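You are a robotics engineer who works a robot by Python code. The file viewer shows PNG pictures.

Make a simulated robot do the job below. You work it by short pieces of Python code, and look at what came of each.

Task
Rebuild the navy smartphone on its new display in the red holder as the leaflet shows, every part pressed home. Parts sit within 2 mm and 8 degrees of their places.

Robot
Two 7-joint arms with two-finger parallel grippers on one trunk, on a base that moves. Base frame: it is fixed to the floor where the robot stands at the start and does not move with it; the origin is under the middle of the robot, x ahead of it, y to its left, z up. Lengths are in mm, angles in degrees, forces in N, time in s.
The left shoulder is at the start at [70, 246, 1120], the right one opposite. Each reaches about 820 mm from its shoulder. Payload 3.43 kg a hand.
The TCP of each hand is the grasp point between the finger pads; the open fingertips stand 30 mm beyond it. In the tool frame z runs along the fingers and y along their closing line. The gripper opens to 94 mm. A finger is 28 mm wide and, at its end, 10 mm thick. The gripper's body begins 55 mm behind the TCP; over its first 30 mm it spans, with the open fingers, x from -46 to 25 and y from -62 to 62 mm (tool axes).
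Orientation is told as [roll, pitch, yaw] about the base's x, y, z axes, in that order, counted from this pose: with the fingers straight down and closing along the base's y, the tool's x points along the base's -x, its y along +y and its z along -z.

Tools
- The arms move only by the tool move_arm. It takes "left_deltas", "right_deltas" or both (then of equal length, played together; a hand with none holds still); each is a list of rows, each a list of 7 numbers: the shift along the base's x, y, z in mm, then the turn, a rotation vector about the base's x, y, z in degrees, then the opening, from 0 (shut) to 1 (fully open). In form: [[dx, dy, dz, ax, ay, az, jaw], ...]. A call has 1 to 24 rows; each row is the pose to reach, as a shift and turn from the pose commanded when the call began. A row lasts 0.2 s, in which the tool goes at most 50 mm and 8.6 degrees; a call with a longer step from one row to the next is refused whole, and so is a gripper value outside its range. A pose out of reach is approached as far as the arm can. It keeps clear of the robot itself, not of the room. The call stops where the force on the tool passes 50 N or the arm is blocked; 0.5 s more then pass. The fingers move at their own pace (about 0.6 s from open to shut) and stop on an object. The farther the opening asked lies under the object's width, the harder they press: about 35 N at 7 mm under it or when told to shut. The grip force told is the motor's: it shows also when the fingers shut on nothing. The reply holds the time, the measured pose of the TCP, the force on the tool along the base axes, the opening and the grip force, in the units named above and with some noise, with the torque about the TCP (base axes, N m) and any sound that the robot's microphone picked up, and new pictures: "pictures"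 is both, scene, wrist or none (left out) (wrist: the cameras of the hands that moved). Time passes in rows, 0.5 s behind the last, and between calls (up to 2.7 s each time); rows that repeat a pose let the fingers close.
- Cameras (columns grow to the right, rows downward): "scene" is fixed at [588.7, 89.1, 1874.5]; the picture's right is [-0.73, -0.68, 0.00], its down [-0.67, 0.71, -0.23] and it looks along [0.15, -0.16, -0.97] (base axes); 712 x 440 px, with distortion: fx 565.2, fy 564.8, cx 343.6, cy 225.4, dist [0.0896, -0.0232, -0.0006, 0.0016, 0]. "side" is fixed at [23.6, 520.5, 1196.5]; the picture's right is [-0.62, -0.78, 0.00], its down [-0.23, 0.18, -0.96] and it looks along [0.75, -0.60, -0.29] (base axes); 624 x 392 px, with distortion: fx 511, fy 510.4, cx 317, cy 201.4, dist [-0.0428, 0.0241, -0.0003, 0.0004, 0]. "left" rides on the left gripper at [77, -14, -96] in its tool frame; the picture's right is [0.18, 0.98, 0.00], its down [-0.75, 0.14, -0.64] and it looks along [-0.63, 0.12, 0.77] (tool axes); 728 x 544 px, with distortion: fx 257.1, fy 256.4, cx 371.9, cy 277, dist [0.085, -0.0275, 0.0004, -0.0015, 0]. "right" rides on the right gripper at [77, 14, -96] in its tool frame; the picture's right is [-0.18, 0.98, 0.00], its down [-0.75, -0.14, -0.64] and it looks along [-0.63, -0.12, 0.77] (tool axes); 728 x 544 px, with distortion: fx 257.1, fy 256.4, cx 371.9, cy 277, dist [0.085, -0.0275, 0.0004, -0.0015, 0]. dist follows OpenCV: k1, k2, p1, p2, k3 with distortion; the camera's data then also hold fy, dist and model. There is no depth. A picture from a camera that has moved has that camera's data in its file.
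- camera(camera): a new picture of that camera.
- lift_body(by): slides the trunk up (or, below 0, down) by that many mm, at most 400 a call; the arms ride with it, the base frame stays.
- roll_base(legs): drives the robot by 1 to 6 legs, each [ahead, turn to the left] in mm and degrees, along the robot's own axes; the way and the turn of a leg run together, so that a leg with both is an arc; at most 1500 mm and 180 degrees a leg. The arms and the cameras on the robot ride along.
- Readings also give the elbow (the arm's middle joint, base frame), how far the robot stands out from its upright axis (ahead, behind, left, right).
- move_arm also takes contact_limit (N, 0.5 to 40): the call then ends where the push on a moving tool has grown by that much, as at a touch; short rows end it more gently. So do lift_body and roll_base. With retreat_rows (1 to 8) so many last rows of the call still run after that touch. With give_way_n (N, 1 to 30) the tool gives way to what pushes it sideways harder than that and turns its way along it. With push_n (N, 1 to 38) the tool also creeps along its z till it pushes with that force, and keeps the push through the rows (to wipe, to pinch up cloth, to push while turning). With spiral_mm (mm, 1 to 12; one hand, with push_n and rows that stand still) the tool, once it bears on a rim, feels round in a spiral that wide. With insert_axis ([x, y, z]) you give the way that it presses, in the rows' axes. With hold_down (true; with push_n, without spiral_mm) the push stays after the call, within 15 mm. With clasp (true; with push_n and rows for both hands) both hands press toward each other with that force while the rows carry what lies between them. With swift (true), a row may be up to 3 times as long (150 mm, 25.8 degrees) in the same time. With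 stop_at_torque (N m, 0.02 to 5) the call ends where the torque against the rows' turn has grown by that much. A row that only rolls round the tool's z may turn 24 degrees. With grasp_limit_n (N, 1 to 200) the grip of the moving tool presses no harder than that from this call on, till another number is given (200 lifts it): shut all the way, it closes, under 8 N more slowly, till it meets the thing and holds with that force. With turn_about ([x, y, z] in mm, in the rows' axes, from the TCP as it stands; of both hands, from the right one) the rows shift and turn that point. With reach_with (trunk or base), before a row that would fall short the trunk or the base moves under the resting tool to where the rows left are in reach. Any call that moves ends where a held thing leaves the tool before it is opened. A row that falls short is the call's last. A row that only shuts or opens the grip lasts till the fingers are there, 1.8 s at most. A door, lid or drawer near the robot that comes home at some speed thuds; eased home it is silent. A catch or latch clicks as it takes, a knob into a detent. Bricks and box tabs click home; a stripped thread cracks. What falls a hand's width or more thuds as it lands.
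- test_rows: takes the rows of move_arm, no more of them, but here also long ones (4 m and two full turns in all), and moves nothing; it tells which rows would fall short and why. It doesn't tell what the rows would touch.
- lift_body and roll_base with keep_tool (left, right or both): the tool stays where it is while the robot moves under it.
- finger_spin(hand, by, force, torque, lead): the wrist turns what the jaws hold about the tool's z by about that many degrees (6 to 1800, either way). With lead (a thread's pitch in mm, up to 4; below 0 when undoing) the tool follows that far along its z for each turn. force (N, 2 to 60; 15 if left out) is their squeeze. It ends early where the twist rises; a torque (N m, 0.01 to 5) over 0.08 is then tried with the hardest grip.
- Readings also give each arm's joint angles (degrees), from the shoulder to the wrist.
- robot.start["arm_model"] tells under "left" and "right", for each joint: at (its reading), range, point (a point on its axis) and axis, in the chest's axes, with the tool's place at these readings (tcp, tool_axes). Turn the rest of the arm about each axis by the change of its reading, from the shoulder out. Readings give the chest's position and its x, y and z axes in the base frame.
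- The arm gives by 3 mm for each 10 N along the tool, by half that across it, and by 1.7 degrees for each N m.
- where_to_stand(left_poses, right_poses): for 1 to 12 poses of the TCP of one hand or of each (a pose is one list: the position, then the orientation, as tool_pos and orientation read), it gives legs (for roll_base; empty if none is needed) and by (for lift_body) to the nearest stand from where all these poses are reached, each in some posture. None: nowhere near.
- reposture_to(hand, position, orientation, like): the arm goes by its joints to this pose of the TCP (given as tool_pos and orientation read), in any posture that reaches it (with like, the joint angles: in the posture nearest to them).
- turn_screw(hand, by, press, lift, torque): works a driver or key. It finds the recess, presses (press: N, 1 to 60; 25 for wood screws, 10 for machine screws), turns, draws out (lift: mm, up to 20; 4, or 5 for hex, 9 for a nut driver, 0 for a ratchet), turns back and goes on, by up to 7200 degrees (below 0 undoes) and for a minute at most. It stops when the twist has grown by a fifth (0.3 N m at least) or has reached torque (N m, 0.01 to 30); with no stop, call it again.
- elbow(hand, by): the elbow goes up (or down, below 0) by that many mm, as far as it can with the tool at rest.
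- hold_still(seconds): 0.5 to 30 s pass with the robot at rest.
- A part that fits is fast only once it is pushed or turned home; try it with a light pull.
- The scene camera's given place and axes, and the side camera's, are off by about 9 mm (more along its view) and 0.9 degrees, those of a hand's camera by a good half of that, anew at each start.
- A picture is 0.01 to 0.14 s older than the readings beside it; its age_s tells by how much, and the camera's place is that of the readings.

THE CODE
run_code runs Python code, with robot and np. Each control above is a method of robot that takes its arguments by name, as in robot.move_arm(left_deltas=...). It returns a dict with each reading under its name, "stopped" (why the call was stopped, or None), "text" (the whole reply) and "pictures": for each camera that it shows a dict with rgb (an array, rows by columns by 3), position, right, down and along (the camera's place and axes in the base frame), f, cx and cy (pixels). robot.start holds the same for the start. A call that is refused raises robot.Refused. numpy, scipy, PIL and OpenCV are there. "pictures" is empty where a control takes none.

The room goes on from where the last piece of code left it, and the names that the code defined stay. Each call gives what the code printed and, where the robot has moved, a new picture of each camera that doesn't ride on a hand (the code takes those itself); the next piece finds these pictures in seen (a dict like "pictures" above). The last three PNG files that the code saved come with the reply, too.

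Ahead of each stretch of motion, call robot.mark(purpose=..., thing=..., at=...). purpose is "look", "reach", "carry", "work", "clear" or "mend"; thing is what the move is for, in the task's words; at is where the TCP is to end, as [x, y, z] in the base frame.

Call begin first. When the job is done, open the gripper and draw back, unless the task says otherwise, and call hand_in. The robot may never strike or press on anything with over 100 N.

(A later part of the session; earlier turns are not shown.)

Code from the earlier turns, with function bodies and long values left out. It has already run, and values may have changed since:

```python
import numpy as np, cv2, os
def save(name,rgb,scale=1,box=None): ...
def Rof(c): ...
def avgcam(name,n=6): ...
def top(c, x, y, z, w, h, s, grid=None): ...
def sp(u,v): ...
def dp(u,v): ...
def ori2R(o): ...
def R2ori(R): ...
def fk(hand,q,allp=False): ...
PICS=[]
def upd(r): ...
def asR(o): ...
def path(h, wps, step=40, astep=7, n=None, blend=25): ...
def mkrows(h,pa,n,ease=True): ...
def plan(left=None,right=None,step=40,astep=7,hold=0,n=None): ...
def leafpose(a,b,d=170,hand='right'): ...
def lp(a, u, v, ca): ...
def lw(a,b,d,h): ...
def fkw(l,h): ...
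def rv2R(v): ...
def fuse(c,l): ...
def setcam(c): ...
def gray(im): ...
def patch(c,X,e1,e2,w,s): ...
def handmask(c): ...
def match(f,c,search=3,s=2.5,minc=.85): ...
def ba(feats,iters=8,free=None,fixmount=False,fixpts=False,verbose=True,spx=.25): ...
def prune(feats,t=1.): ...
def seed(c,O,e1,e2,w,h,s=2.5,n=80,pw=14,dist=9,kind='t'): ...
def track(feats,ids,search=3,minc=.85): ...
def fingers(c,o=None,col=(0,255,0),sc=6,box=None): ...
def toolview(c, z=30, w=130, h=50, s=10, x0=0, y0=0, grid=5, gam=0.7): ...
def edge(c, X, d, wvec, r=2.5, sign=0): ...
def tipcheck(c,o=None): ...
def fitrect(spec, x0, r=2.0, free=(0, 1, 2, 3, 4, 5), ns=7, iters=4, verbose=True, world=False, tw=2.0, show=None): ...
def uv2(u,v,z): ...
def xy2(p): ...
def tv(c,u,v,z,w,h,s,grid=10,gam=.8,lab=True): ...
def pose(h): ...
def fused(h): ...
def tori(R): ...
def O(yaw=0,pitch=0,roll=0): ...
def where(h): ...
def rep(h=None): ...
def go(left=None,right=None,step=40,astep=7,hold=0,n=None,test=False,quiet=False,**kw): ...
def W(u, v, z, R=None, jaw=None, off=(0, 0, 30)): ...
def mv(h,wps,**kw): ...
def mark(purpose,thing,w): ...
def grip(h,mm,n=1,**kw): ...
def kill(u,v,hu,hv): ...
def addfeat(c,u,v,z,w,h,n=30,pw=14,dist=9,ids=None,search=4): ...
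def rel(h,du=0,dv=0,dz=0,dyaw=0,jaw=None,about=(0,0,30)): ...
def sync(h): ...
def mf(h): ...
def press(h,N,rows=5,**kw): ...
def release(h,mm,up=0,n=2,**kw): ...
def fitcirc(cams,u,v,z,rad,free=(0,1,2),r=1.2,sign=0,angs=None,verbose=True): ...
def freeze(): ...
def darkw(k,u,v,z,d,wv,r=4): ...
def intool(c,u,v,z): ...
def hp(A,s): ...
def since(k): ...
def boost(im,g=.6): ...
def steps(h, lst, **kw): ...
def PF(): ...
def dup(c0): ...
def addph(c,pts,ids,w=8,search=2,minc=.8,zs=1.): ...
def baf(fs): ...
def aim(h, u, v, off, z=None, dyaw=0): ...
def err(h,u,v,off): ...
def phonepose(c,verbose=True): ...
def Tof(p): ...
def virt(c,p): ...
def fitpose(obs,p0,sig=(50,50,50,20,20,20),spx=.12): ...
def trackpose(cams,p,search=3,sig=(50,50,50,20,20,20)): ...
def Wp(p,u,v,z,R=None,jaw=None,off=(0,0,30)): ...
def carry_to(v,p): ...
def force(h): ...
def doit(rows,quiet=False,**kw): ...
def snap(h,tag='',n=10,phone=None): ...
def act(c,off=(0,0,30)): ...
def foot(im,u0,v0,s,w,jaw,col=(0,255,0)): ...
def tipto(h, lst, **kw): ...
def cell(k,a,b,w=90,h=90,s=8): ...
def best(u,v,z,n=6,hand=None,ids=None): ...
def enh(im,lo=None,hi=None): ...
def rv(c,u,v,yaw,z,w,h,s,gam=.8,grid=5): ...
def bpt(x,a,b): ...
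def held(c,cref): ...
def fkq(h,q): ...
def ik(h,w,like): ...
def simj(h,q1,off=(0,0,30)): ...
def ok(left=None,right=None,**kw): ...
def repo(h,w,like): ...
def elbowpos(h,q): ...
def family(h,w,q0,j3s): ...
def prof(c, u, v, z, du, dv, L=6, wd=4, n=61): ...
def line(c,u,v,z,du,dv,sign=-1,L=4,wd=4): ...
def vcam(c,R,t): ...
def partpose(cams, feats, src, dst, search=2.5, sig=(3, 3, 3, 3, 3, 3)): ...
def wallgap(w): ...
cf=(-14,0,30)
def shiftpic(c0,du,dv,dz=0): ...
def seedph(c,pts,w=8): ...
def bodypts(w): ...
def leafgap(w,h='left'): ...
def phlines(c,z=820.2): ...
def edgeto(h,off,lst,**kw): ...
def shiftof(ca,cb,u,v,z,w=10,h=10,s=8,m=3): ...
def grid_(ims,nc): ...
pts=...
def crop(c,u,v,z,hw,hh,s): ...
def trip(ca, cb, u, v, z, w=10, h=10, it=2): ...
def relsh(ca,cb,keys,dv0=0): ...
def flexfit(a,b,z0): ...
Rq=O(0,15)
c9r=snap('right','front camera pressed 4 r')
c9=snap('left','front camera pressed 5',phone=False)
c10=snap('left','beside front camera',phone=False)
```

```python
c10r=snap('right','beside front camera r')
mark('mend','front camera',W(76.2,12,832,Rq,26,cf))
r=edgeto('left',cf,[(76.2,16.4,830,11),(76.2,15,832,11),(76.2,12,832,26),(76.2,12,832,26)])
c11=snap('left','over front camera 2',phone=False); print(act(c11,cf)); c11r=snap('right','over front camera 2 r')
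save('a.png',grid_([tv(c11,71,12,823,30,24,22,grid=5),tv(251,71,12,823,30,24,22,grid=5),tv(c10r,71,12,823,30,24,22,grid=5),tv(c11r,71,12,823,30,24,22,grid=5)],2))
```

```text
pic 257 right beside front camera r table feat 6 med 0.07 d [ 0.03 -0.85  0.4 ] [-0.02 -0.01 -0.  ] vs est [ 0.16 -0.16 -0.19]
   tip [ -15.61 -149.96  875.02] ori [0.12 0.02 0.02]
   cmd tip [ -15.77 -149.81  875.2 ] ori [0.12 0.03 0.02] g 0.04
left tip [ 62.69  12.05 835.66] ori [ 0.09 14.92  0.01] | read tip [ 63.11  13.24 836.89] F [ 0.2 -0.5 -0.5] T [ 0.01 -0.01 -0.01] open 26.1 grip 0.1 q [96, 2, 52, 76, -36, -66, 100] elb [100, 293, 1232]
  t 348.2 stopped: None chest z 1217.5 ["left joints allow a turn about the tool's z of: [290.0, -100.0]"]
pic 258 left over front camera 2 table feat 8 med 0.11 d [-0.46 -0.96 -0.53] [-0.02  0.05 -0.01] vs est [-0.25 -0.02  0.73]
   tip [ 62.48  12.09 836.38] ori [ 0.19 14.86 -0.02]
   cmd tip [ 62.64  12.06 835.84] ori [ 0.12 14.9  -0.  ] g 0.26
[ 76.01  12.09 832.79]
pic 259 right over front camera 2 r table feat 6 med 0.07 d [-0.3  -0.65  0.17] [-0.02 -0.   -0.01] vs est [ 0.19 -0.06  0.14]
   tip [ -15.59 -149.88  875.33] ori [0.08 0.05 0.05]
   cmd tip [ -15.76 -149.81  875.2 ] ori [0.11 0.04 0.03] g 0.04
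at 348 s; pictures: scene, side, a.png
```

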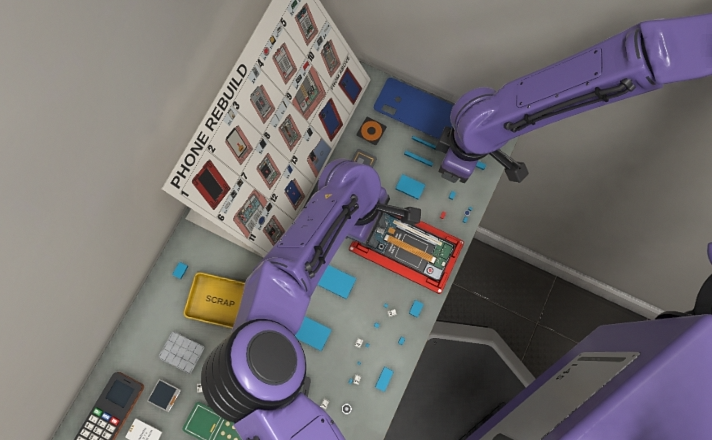

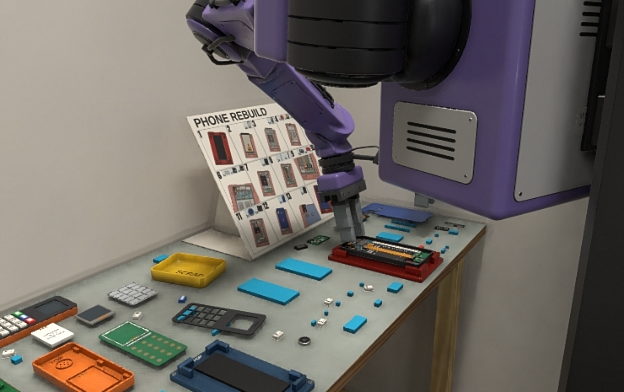

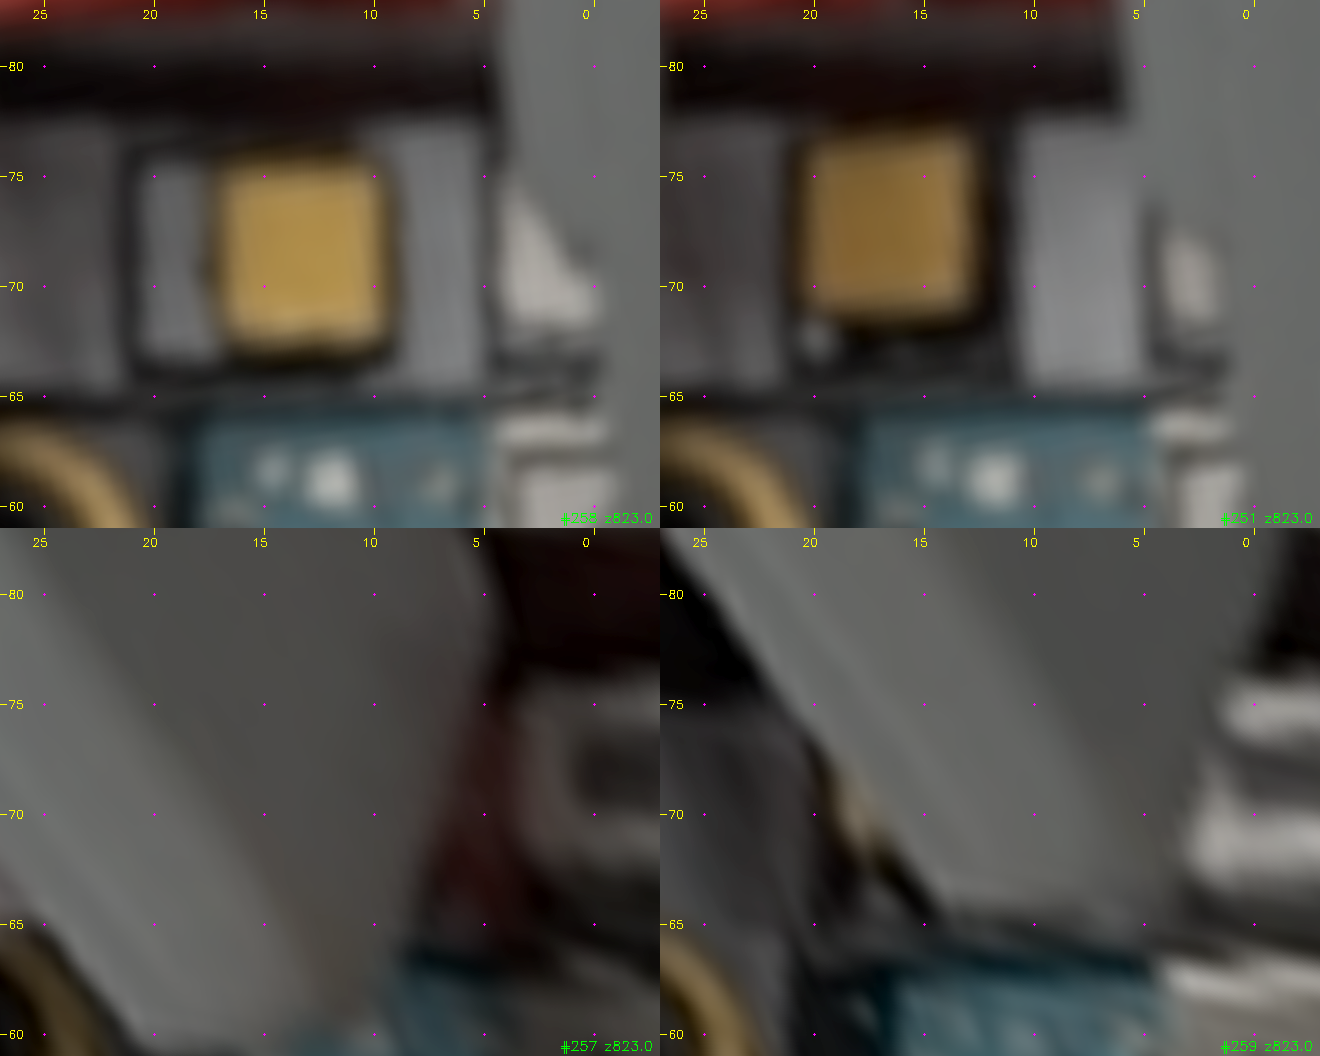

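```python
xc=fitrect([(c11,s,-2.5,2.5,0) for s in 'TBLR'],[70.9,13,0,4,4,824.8],r=1.2,free=(0,1,2,3,4),tw=1)
print(line(c11,72,21.4,820.5,0,1,L=1.5),line(c11,66.8,19,820.5,1,0,L=1.3,wd=2),line(c11,77.5,19,820.5,1,0,L=1.2,wd=2))
Rq=O(0,19)
w1=W(75.2,xc[1],827,Rq,12.5,cf); w2=W(75.2,xc[1],822.2,Rq,12.5,cf)
mark('mend','front camera',w2)
if ok(left=[w1,w2]):
    go(left=[w1,w2],n=4)
    c12=snap('left','around front camera 2',phone=False); print(act(c12,cf))
    save('a.png',grid_([tv(c12,71,12,824.8,30,24,22,grid=5),tv(c11,71,12,824.8,30,24,22,grid=5)],2))
```

```text
u 70.78 v 13.04 yaw 0.63 L 7.58 W 6.58 z 824.80 | 258T 0.01~0.04 258B 0.03~0.05 258L -0.00~0.05 258R 0.00~0.02
(72.0, 21.45) (66.79, 19.0) (77.38, 19.0)
left tip [ 61.99  13.09 826.8 ] ori [-0.02 18.98 -0.02] | read tip [ 62.68  14.7  828.14] F [0.2 0.3 0.3] T [ 0.01 -0.   -0.05] open 14.2 grip 0.0 q [93, 3, 53, 72, -33, -68, 96] elb [102, 295, 1214]
  t 349.3 stopped: None chest z 1217.5 ["left joints allow a turn about the tool's z of: [290.0, -110.0]"]
pic 260 left around front camera 2 table feat 6 med 0.20 d [-1.19 -0.81 -0.88] [-0.    0.03  0.01] vs est [-0.75  0.56  0.4 ]
   tip [ 61.31  13.59 827.18] ori [-0.14 18.85 -0.08]
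   cmd tip [ 61.83  13.2  826.89] ori [-0.06 18.94 -0.03] g 0.24
[ 74.56  13.58 822.66]
at 349 s; pictures: scene, side, a.png
```

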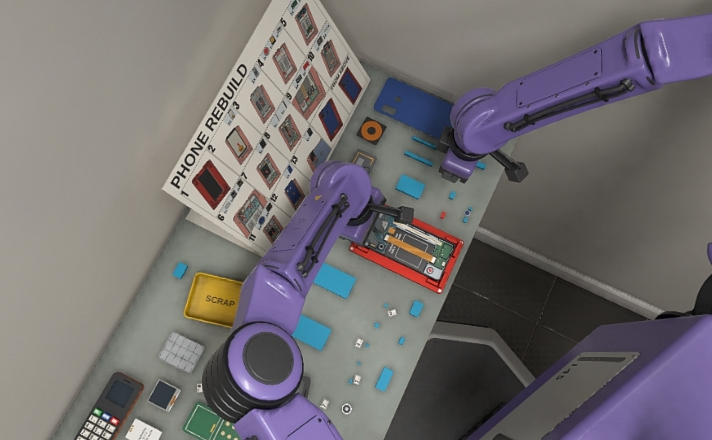

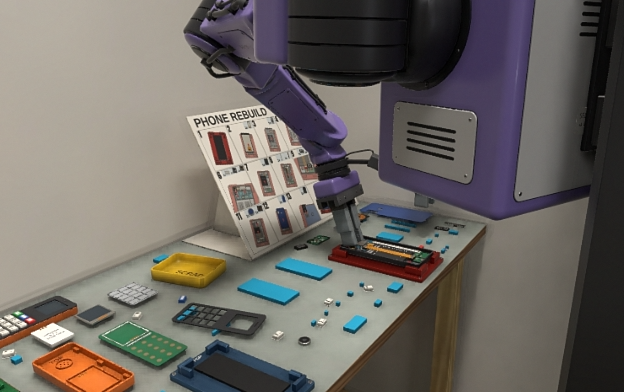

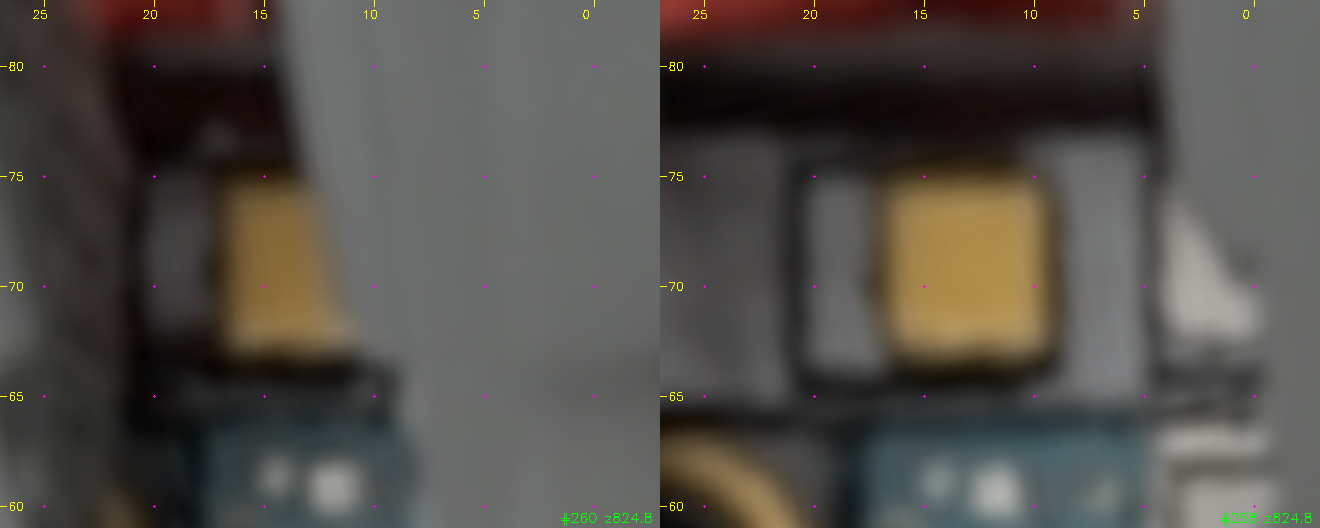

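```python
r=steps('left',[(.3,-.3,-.35,12.5),(.3,-.3,-.35,0)],grasp_limit_n=5)
c13=snap('left','front camera pinched',phone=False); print(act(c13,cf))
save('a.png',grid_([tv(c13,71,12,824.8,30,24,22,grid=5),tv(c11,71,12,824.8,30,24,22,grid=5)],2))
print(shiftof(c11,c13,61,12,820.6,10,6),shiftof(c11,c13,67.5,16,824.8,4,4))
```

```text
left tip [ 62.18  12.95 826.55] ori [-0.06 18.94 -0.04] | read tip [ 63.76  14.82 827.07] F [ 0.2 -0.1 -1. ] T [-0.01 -0.01 -0.04] open 7.4 grip 19.9 q [93, 3, 53, 72, -32, -69, 96] elb [101, 298, 1217]
  t 350.4 stopped: None chest z 1217.5 ["left joints allow a turn about the tool's z of: [290.0, -110.0]"]
pic 261 left front camera pinched table feat 6 med 0.16 d [-0.88 -1.17 -0.17] [-0.02 -0.01  0.01] vs est [0.34 0.33 0.13]
   tip [ 62.55  13.26 826.68] ori [-0.13 18.89 -0.08]
   cmd tip [ 62.26  13.01 826.58] ori [-0.08 18.92 -0.05] g 0.20
[ 75.8   13.24 822.15]
[0.03, -0.21, 0.4] [0.23, -0.91, 0.77]
at 350 s; pictures: scene, side, a.png
```

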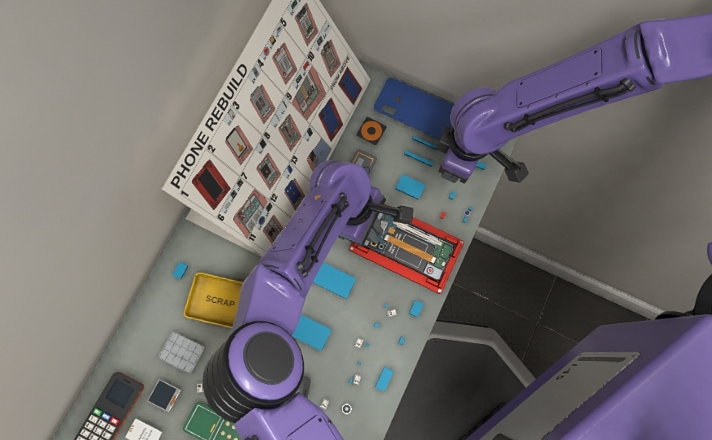

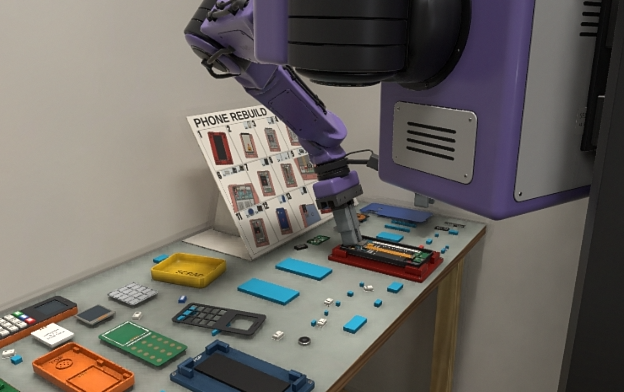

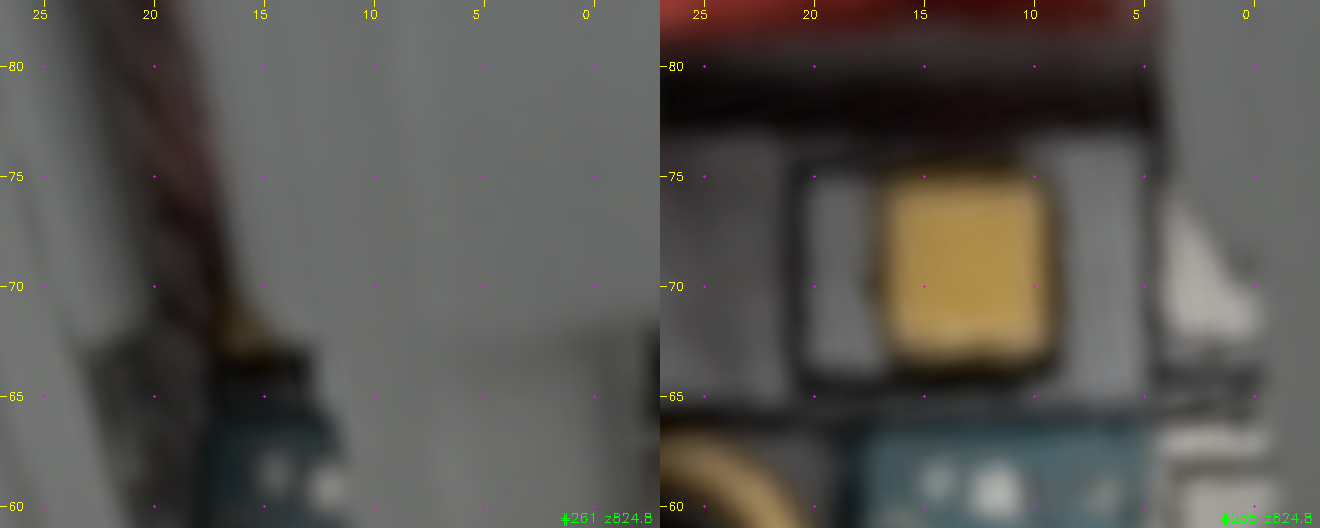

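```python
w=rel('left',1.25,2.95,.4); mark('mend','front camera',w)
r=steps('left',[(0,0,.6,0),(1.25,2.95,.5,0)])
c14=snap('left','front camera over pocket 2',phone=False); print(act(c14,cf))
for p in [(57,27,825.8,14,14),(42.5,26.5,825.5,11,11),(40.5,5.5,823.6,14,10),(38,-10,823,14,14),(57,-27,821.5,12,12)]: print(p[:2],shiftof(c11,c13,*p),shiftof(c11,c14,*p))
```

```text
left tip [ 63.53  15.99 827.08] ori [-0.09 18.92 -0.06] | read tip [ 64.3   17.08 827.33] F [ 0.4  0.2 -0.4] T [-0.02  0.02  0.04] open 7.4 grip 19.5 q [93, 3, 53, 72, -32, -68, 96] elb [107, 296, 1211]
  t 351.3 stopped: None chest z 1217.5 ["left joints allow a turn about the tool's z of: [290.0, -110.0]"]
pic 262 left front camera over pocket 2 table feat 6 med 0.17 d [-0.86 -1.01 -0.44] [-0.01  0.    0.02] vs est [-0.21 -0.28 -0.52]
   tip [ 63.34  15.69 826.56] ori [-0.14 18.87 -0.09]
   cmd tip [ 63.5   15.93 826.99] ori [-0.1  18.9  -0.07] g 0.18
[ 76.59  15.66 822.03]
(57, 27) [0.01, -0.17, 0.25] [-0.19, 1.16, 0.27]
(42.5, 26.5) [0.04, 0.01, 0.99] [-0.0, 0.0, 0.99]
(40.5, 5.5) [0.12, -0.06, 0.99] [0.09, -0.05, 0.99]
(38, -10) [0.1, -0.01, 0.99] [0.11, 0.03, 0.99]
(57, -27) [0.17, 0.02, 0.83] [0.18, 0.07, 0.87]
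at 351 s; pictures: scene, side
```

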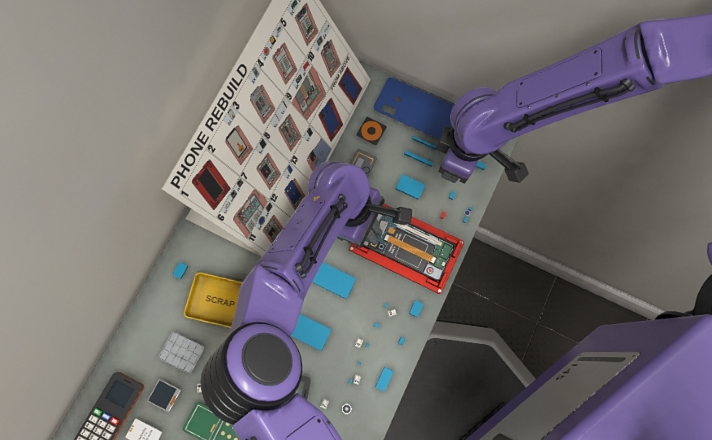

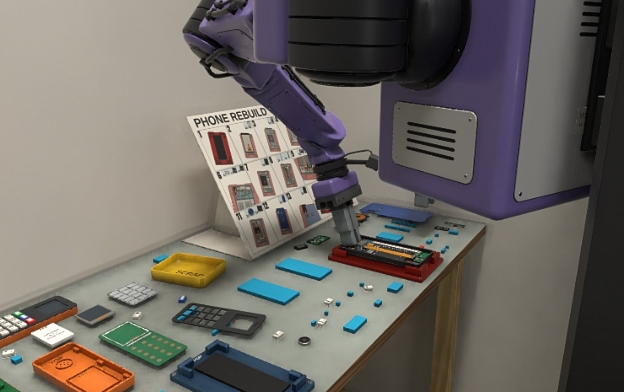

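```python
w=rel('left',.35,.45,-1.3); mark('mend','front camera',w)
r=steps('left',[(.35,.45,0,0),(.35,.45,-.7,0),(.35,.45,-1.3,0),(.35,.45,-1.3,0),(.35,.45,-1.3,0)]); print(mf('left'))
c15=snap('left','front camera low 2',phone=False); print(act(c15,cf))
save('a.png',grid_([tv(held(c,c13),71,14,824.8,20,20,22,grid=5) for c in (c13,c14,c15)],3))
```

```text
left tip [ 63.86  16.4  825.7 ] ori [-0.1  18.9  -0.07] | read tip [ 64.32  17.13 826.3 ] F [0.1 0.2 1.8] T [-0.02 -0.03  0.  ] open 7.4 grip 19.4 q [93, 3, 53, 72, -32, -68, 96] elb [101, 298, 1216]
  t 352.3 stopped: None chest z 1217.5 ["left joints allow a turn about the tool's z of: [290.0, -110.0]"]
[-0.03  0.18  1.43]
pic 263 left front camera low 2 table feat 6 med 0.18 d [-0.61 -1.16 -0.29] [-0.03 -0.01 -0.01] vs est [-0.34 -0.66  0.21]
   tip [ 63.53  15.73 825.91] ori [-0.12 18.87 -0.09]
   cmd tip [ 63.81  16.29 825.73] ori [-0.11 18.89 -0.08] g 0.17
[ 76.78  15.71 821.38]
at 352 s; pictures: scene, side, a.png
```

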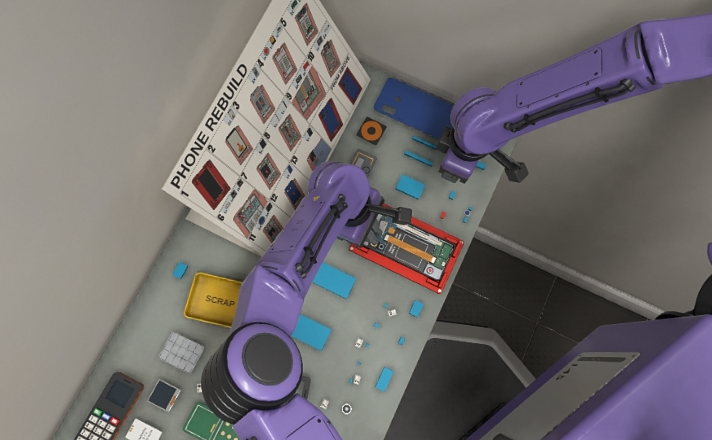

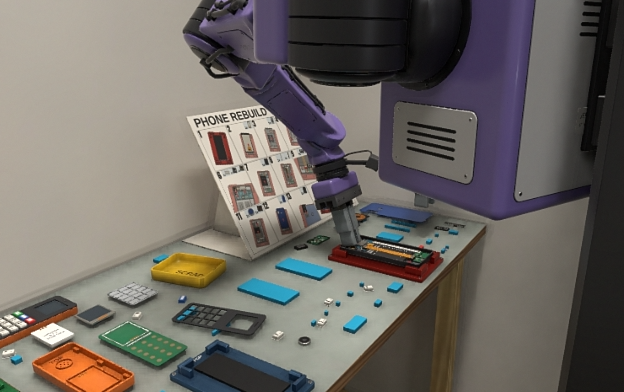

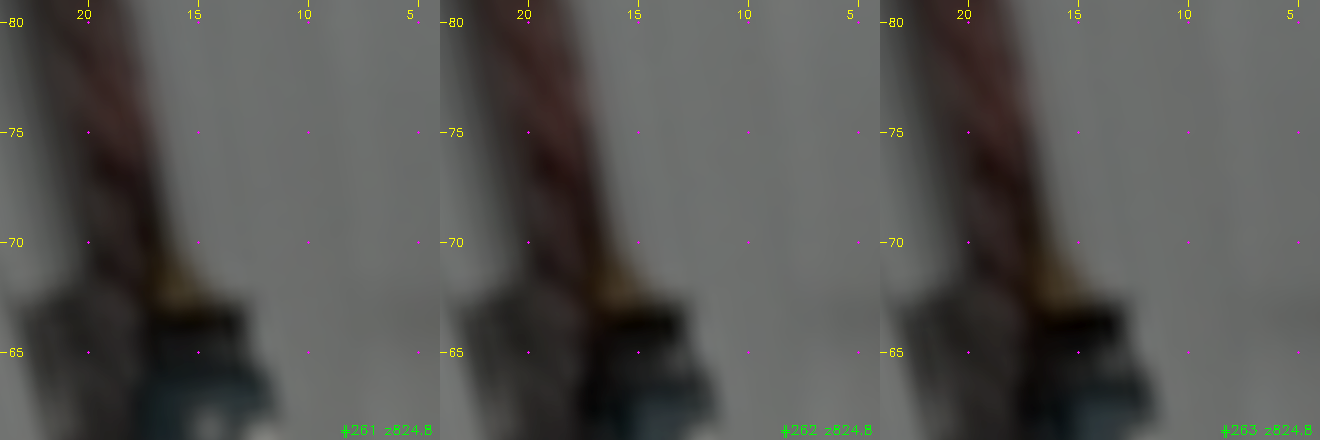

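```python
w=rel('left',-.5,0,10); mark('clear','front camera',w)
r=steps('left',[(0,0.1,.35,0),(0,0.1,.35,11),(0,0.1,.35,11),(0,0.1,.35,11),(-.3,0,5,11),(-.5,0,10,22),(-.5,-1,12,24)])
c16=snap('left','front camera in 2',phone=False); print(act(c16,cf))
save('a.png',grid_([tv(c16,71,12,823.1,30,24,22,grid=5),tv(251,71,12,823.1,30,24,22,grid=5)],2))
xc=fitrect([(c16,s,-2.5,2.5,0) for s in 'TBLR'],[72,16,0,3.8,3.3,823.1],r=1.2,free=(0,1,2,3,4),tw=1)
```

```text
left tip [ 63.31  15.31 837.73] ori [-0.1  18.9  -0.08] | read tip [ 63.62  16.33 837.58] F [-0.6 -0.2  0.7] T [-0.   -0.01 -0.04] open 24.6 grip 0.2 q [95, 3, 53, 74, -32, -69, 96] elb [102, 300, 1224]
  t 354.3 stopped: None chest z 1217.5 ["left joints allow a turn about the tool's z of: [290.0, -110.0]"]
pic 264 left front camera in 2 table feat 6 med 0.20 d [-0.06 -1.1  -0.23] [-0.05 -0.03  0.05] vs est [-0.02 -0.4  -0.5 ]
   tip [ 63.3   14.91 837.23] ori [-0.11 18.88 -0.08]
   cmd tip [ 63.31  15.25 837.65] ori [-0.1  18.89 -0.08] g 0.16
[ 76.55  14.89 832.7 ]
u 73.27 v 15.58 yaw -0.69 L 7.19 W 7.20 z 823.10 | 264T 0.06~0.09 264B -0.04~0.12 264L -0.01~0.02 264R -0.01~0.03
at 354 s; pictures: scene, side, a.png
```

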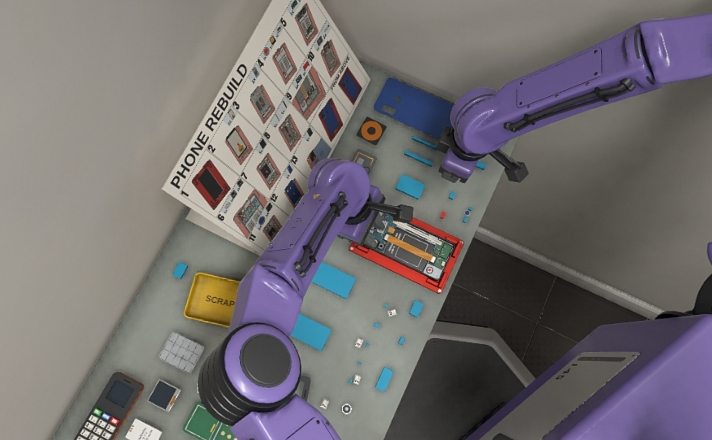

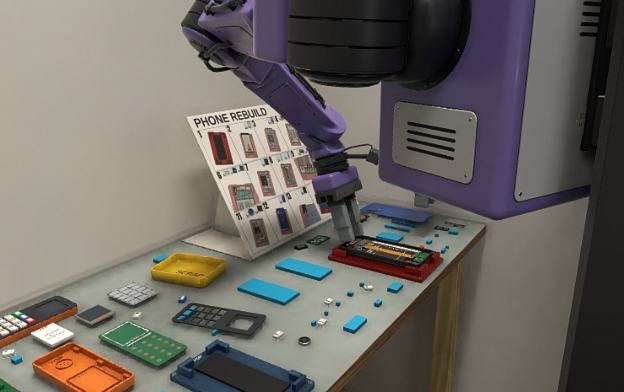

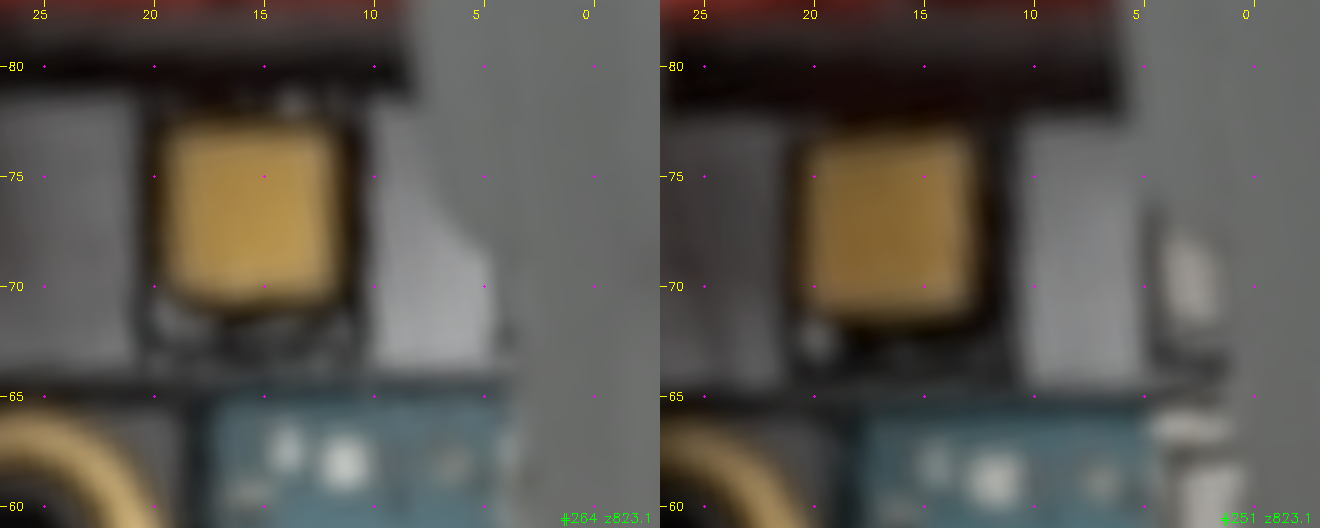

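```python
b=best(165,25,803,14); print([(x[0],x[1],x[2][0],x[3]) for x in b])
ks=[x[1] for x in b][:12]
save('a.png',grid_([tv(k,165,15,804,80,60,5) for k in ks],4))
```

```text
[(185, 138, 'l', [598, 194]), (185, 140, 'l', [599, 194]), (186, 142, 'l', [597, 195]), (186, 144, 'l', [597, 196]), (186, 146, 'l', [599, 195]), (188, 198, 'l', [53, 129]), (188, 199, 'l', [53, 128]), (189, 136, 'l', [599, 179]), (202, 148, 'l', [559, 209]), (204, 197, 'l', [103, 117]), (205, 128, 'l', [568, 211]), (205, 129, 'l', [569, 211]), (208, 17, 'l', [220, 294]), (209, 127, 'l', [565, 208])]
at 354 s; pictures: a.png
```

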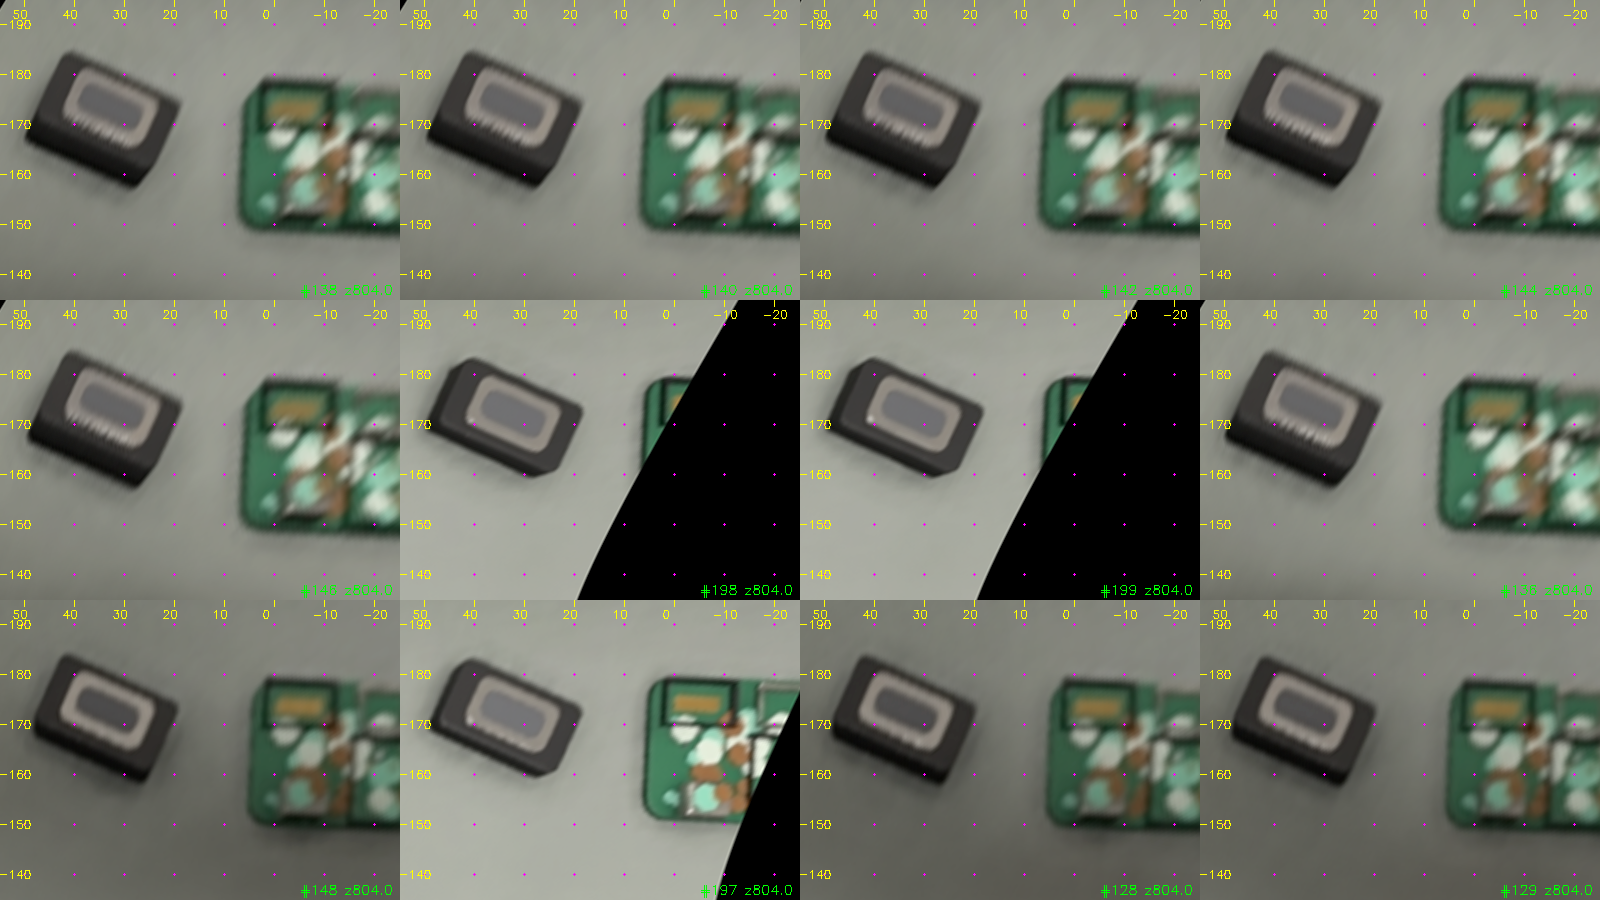

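```python
print(trip(PICS[197],PICS[148],172.5,32.3,805,20,15)); print(trip(PICS[198],PICS[138],172.5,32.3,805,20,15))
xs=fitrect([(k,s,-3,3,0) for k in (197,148,128) for s in 'LR']+[(k,s,-6,6,0) for k in (197,148,128) for s in 'TB'],[172.5,32.3,-25,5.2,9,805.2],r=1.2,free=(0,1,2,3,4,5),tw=1)
ys=xs[2]
w1=W(100,22,850,O(-35,10),24); w2=W(150,28,850,O(-85,2),24); w3=W(xs[0],xs[1],825,O(-90+ys),24)
print([leafgap(w) for w in (w1,w2,w3,W(xs[0],xs[1],802,O(-90+ys)))])
mark('reach','speaker',w3)
print(ok(left=[w1,w2,w3]))
```

```text
([172.06, 33.1, 805.99], 0.88, 0.0)
([172.11, 33.33, 805.62], 0.95, 0.5)
u 171.96 v 33.74 yaw -24.60 L 12.36 W 17.05 z 806.00 | 197L -0.06~0.08 197R 0.06~0.06 148L -0.00~0.09 148R 0.11~0.12 128L 0.18~0.13 128R -0.11~0.10 197T 0.17~0.03 197B -0.27~0.05 148T 0.03~0.03 148B -0.03~0.05 128T -0.36~0.02 128B 0.32~0.07
[(80.6, 925.7), (57.4, 933.3), (26.0, 910.0), (14.5, 887.0)]
True
at 354 s; pictures: scene, side
```

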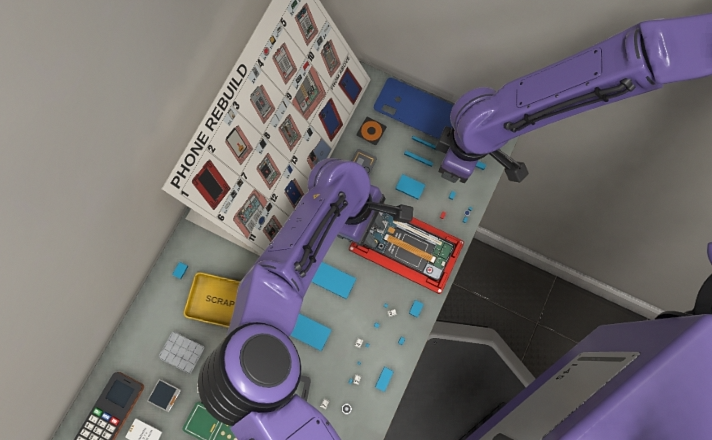

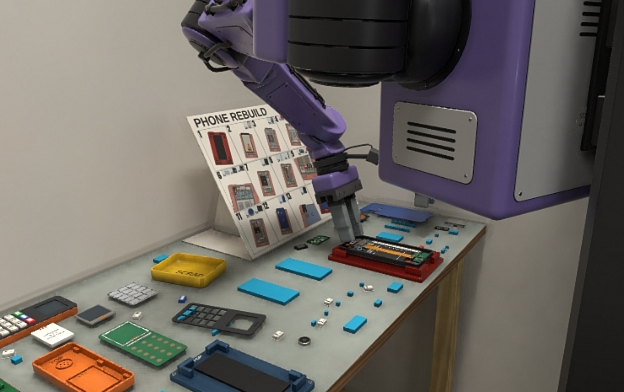

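```python
w3=W(172.1,33.2,825,O(-114.6),24); mark('reach','speaker',w3)
go(left=[w1,w2,w3])
cs=snap('left','over speaker'); cr=snap('right','top end check')
for nm,(u,v,z,w_,h_) in pts.items():
    print('%-9s'%nm,shiftof(PICS[213],cr,u,v,z,w_,h_),shiftof(PICS[250],cr,u,v+.5,z,w_,h_))
save('a.png',grid_([tv(cr,0,0,823,100,176,6),tv(cs,0,0,823,100,176,6)],2)); save('b.png',cs['rgb'],2)
```

```text
left tip [172.04  33.86 825.61] ori [   0.01    0.02 -114.59] | read tip [172.07  34.23 825.92] F [-0.5 -0.3 -0.2] T [-0.01  0.01 -0.01] open 24.6 grip 0.1 q [86, 11, 65, 70, -63, -76, -8] elb [112, 330, 1187]
  t 358.7 stopped: None chest z 1218.7 ["left joints allow a turn about the tool's z of: [170.0, -220.0]"]
pic 265 left over speaker table feat 19 med 0.18 d [-0.01 -0.99 -0.75] [ 0.01 -0.01  0.  ] vs est [-0.06 -1.   -0.65]
   tip [172.04  32.91 824.97] ori [   0.09    0.14 -114.51]
   cmd tip [172.    32.93 825.  ] ori [   0.04    0.06 -114.56] g 0.95
pic 266 right top end check table feat 6 med 0.07 d [ 0.29 -0.54  0.28] [-0.01 -0.01  0.  ] vs est [0.03 0.09 0.28]
   tip [ -15.73 -149.73  875.48] ori [0.09 0.04 0.05]
   cmd tip [ -15.76 -149.81  875.21] ori [0.1  0.04 0.04] g 0.03
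flexend   [0.53, 1.78, 0.98] [0.3, 0.33, 0.98]
flexfar   [0.8, 1.28, 0.75] [0.59, 0.32, 0.77]
can       [0.38, 1.16, 0.59] [0.35, 0.65, 0.59]
sfence    [0.51, 0.86, 0.65] [0.77, 0.38, 0.64]
gold      [1.17, 0.94, 0.93] [0.89, 0.37, 0.94]
silver    [1.07, 1.12, 0.97] [0.76, 0.38, 0.95]
tab       [0.51, 0.84, 0.97] [0.55, 0.26, 0.97]
coaxfar   [1.09, 0.63, 0.87] [0.69, 0.11, 0.87]
coaxnear  [0.61, 1.45, 0.98] [0.22, 0.28, 0.99]
ear       [1.17, 0.74, 0.98] [0.59, -0.23, 0.98]
fcam      [1.03, 0.84, 0.98] [-0.0, -0.63, 0.92]
battop    [0.57, 0.74, 0.93] [0.59, 0.19, 0.94]
batbot    [0.46, 0.88, 0.98] [0.37, 0.32, 0.99]
batbotL   [0.51, 1.01, 0.99] [0.4, 0.46, 0.98]
motor     [0.46, 1.13, 0.98] [0.55, 0.52, 0.97]
usb       [0.5, 1.58, 0.98] [0.2, 0.54, 0.99]
subdots   [0.6, 1.57, 0.98] [0.18, 0.38, 0.98]
rimTR     [0.75, 0.8, 0.9] [0.78, 0.25, 0.9]
rimBR     [0.46, 0.98, 0.92] [0.16, 0.46, 0.93]
at 359 s; pictures: scene, side, a.png, b.png
```

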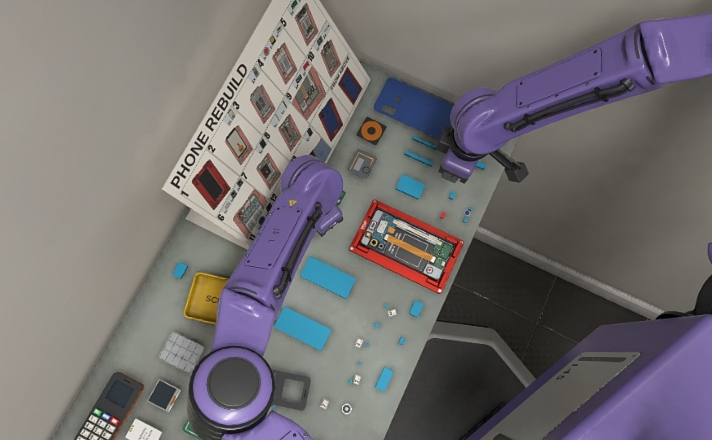

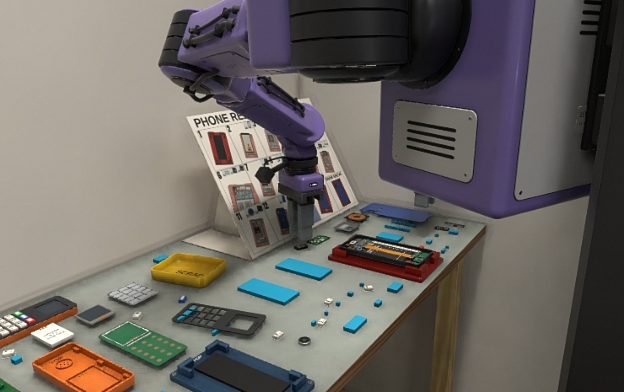

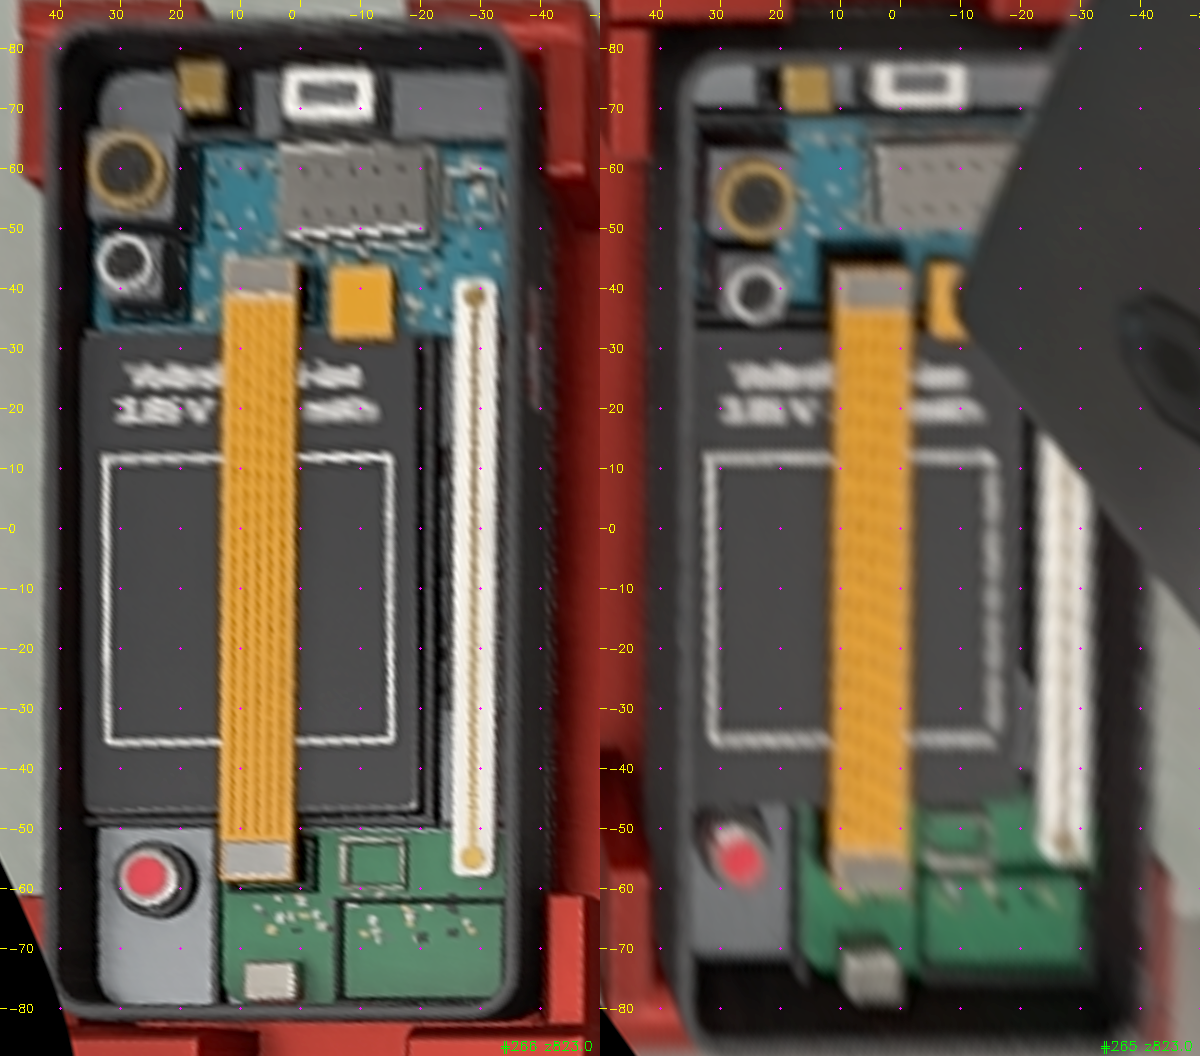

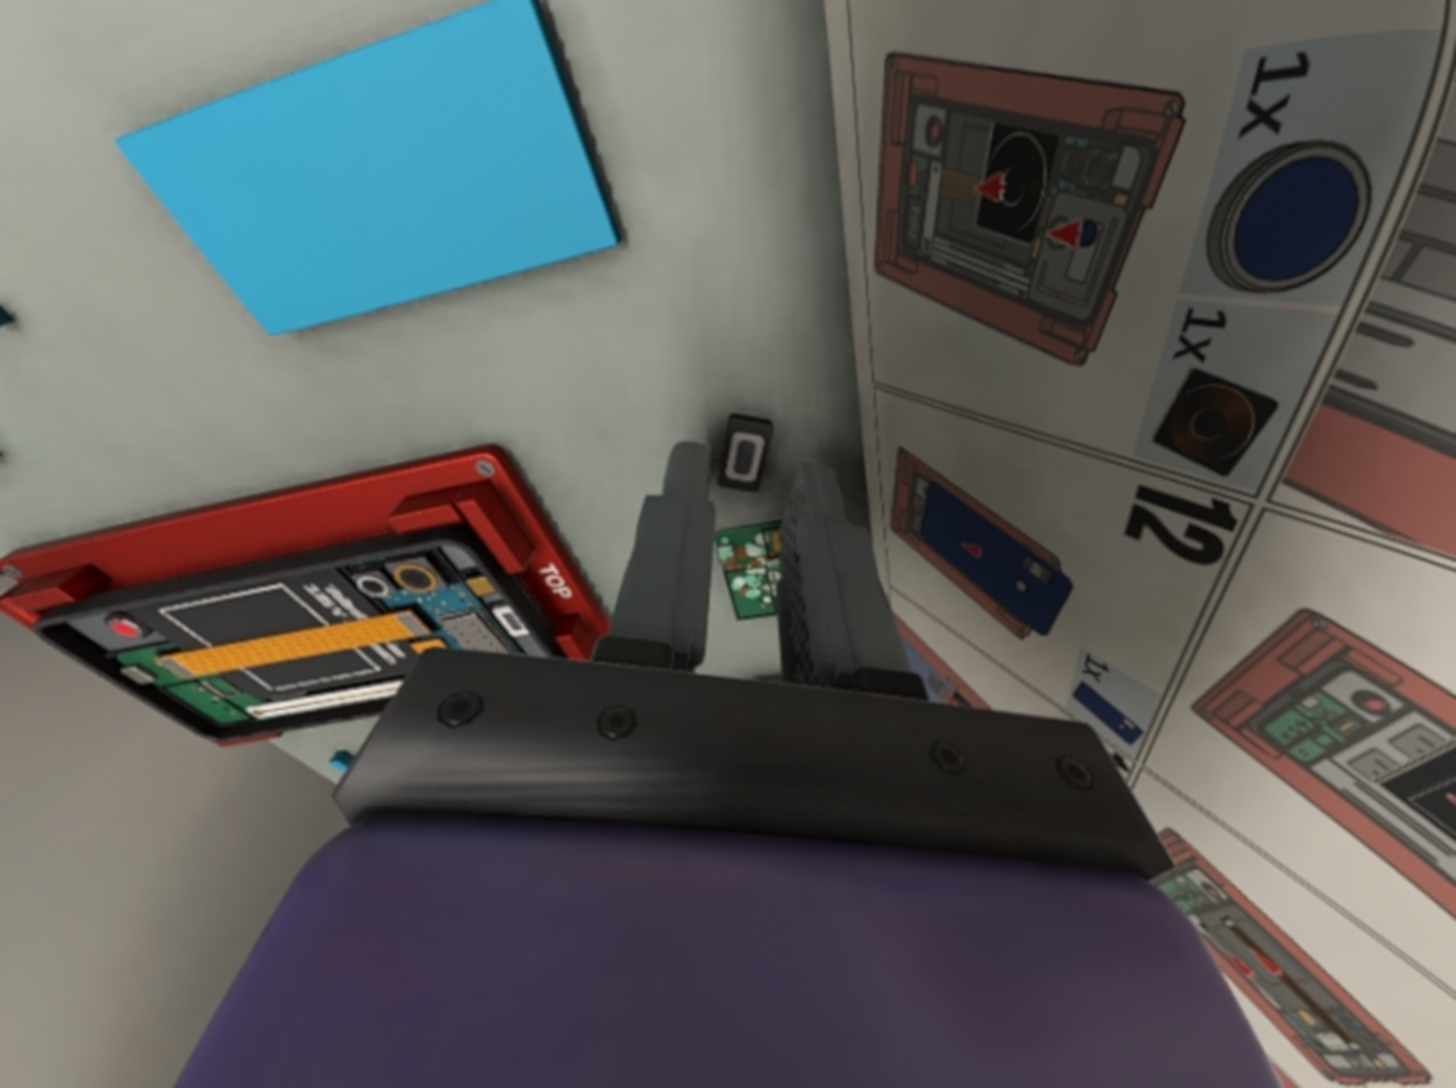

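```python
cnr=(14,-10,30); Rc=O(0,-4,15)
w1=W(-40,-70,860,O(0,-2,8),0); w2=W(-57.3,-28.5,838,Rc,0,cnr); w3=W(-57.3,-28.5,826,Rc,0,cnr)
for o in [(14,-10,30),(14,10,30),(-14,-10,30),(-14,10,30)]: print(o,xy2(w3[0]+Rc@np.array(o,float)))
mark('mend','coax cable',w3)
if ok(right=[w1,w2,w3]):
    go(right=[w1,w2,w3],step=30)
    d1=snap('right','over coax end',phone=False); print(act(d1,cnr))
    save('a.png',tv(d1,-40,-15,821.8,70,90,12,grid=5)); save('b.png',d1['rgb'],2)
```

```text
(14, -10, 30) [-57.3 -28.5 826. ]
(14, 10, 30) [-57.66  -9.18 831.16]
(-14, -10, 30) [-29.37 -28.5  827.95]
(-14, 10, 30) [-29.73  -9.18 833.12]
right tip [-43.59 -18.73 829.6 ] ori [15.   -4.02  0.01] | read tip [-43.94 -18.16 829.8 ] F [-0.2  0.2 -0.3] T [-0.03 -0.01  0.01] open 0.0 grip 12.0 q [116, 26, 28, 120, -72, -26, 50] elb [-194, -225, 1314]
  t 360.7 stopped: None chest z 1219.2 ["right joints allow a turn about the tool's z of: [250.0, -230.0]"]
pic 267 right over coax end table feat 4 med 0.09 d [ 0.72 -0.86  0.1 ] [ 0.05 -0.   -0.06] vs est [ 0.53 -0.45 -0.08]
   tip [-42.99 -19.16 829.53] ori [15.03 -4.16 -0.02]
   cmd tip [-43.22 -19.01 829.55] ori [15.01 -4.06 -0.  ] g 0.65
[-56.77 -28.81 825.93]
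at 361 s; pictures: scene, side, a.png, b.png
```

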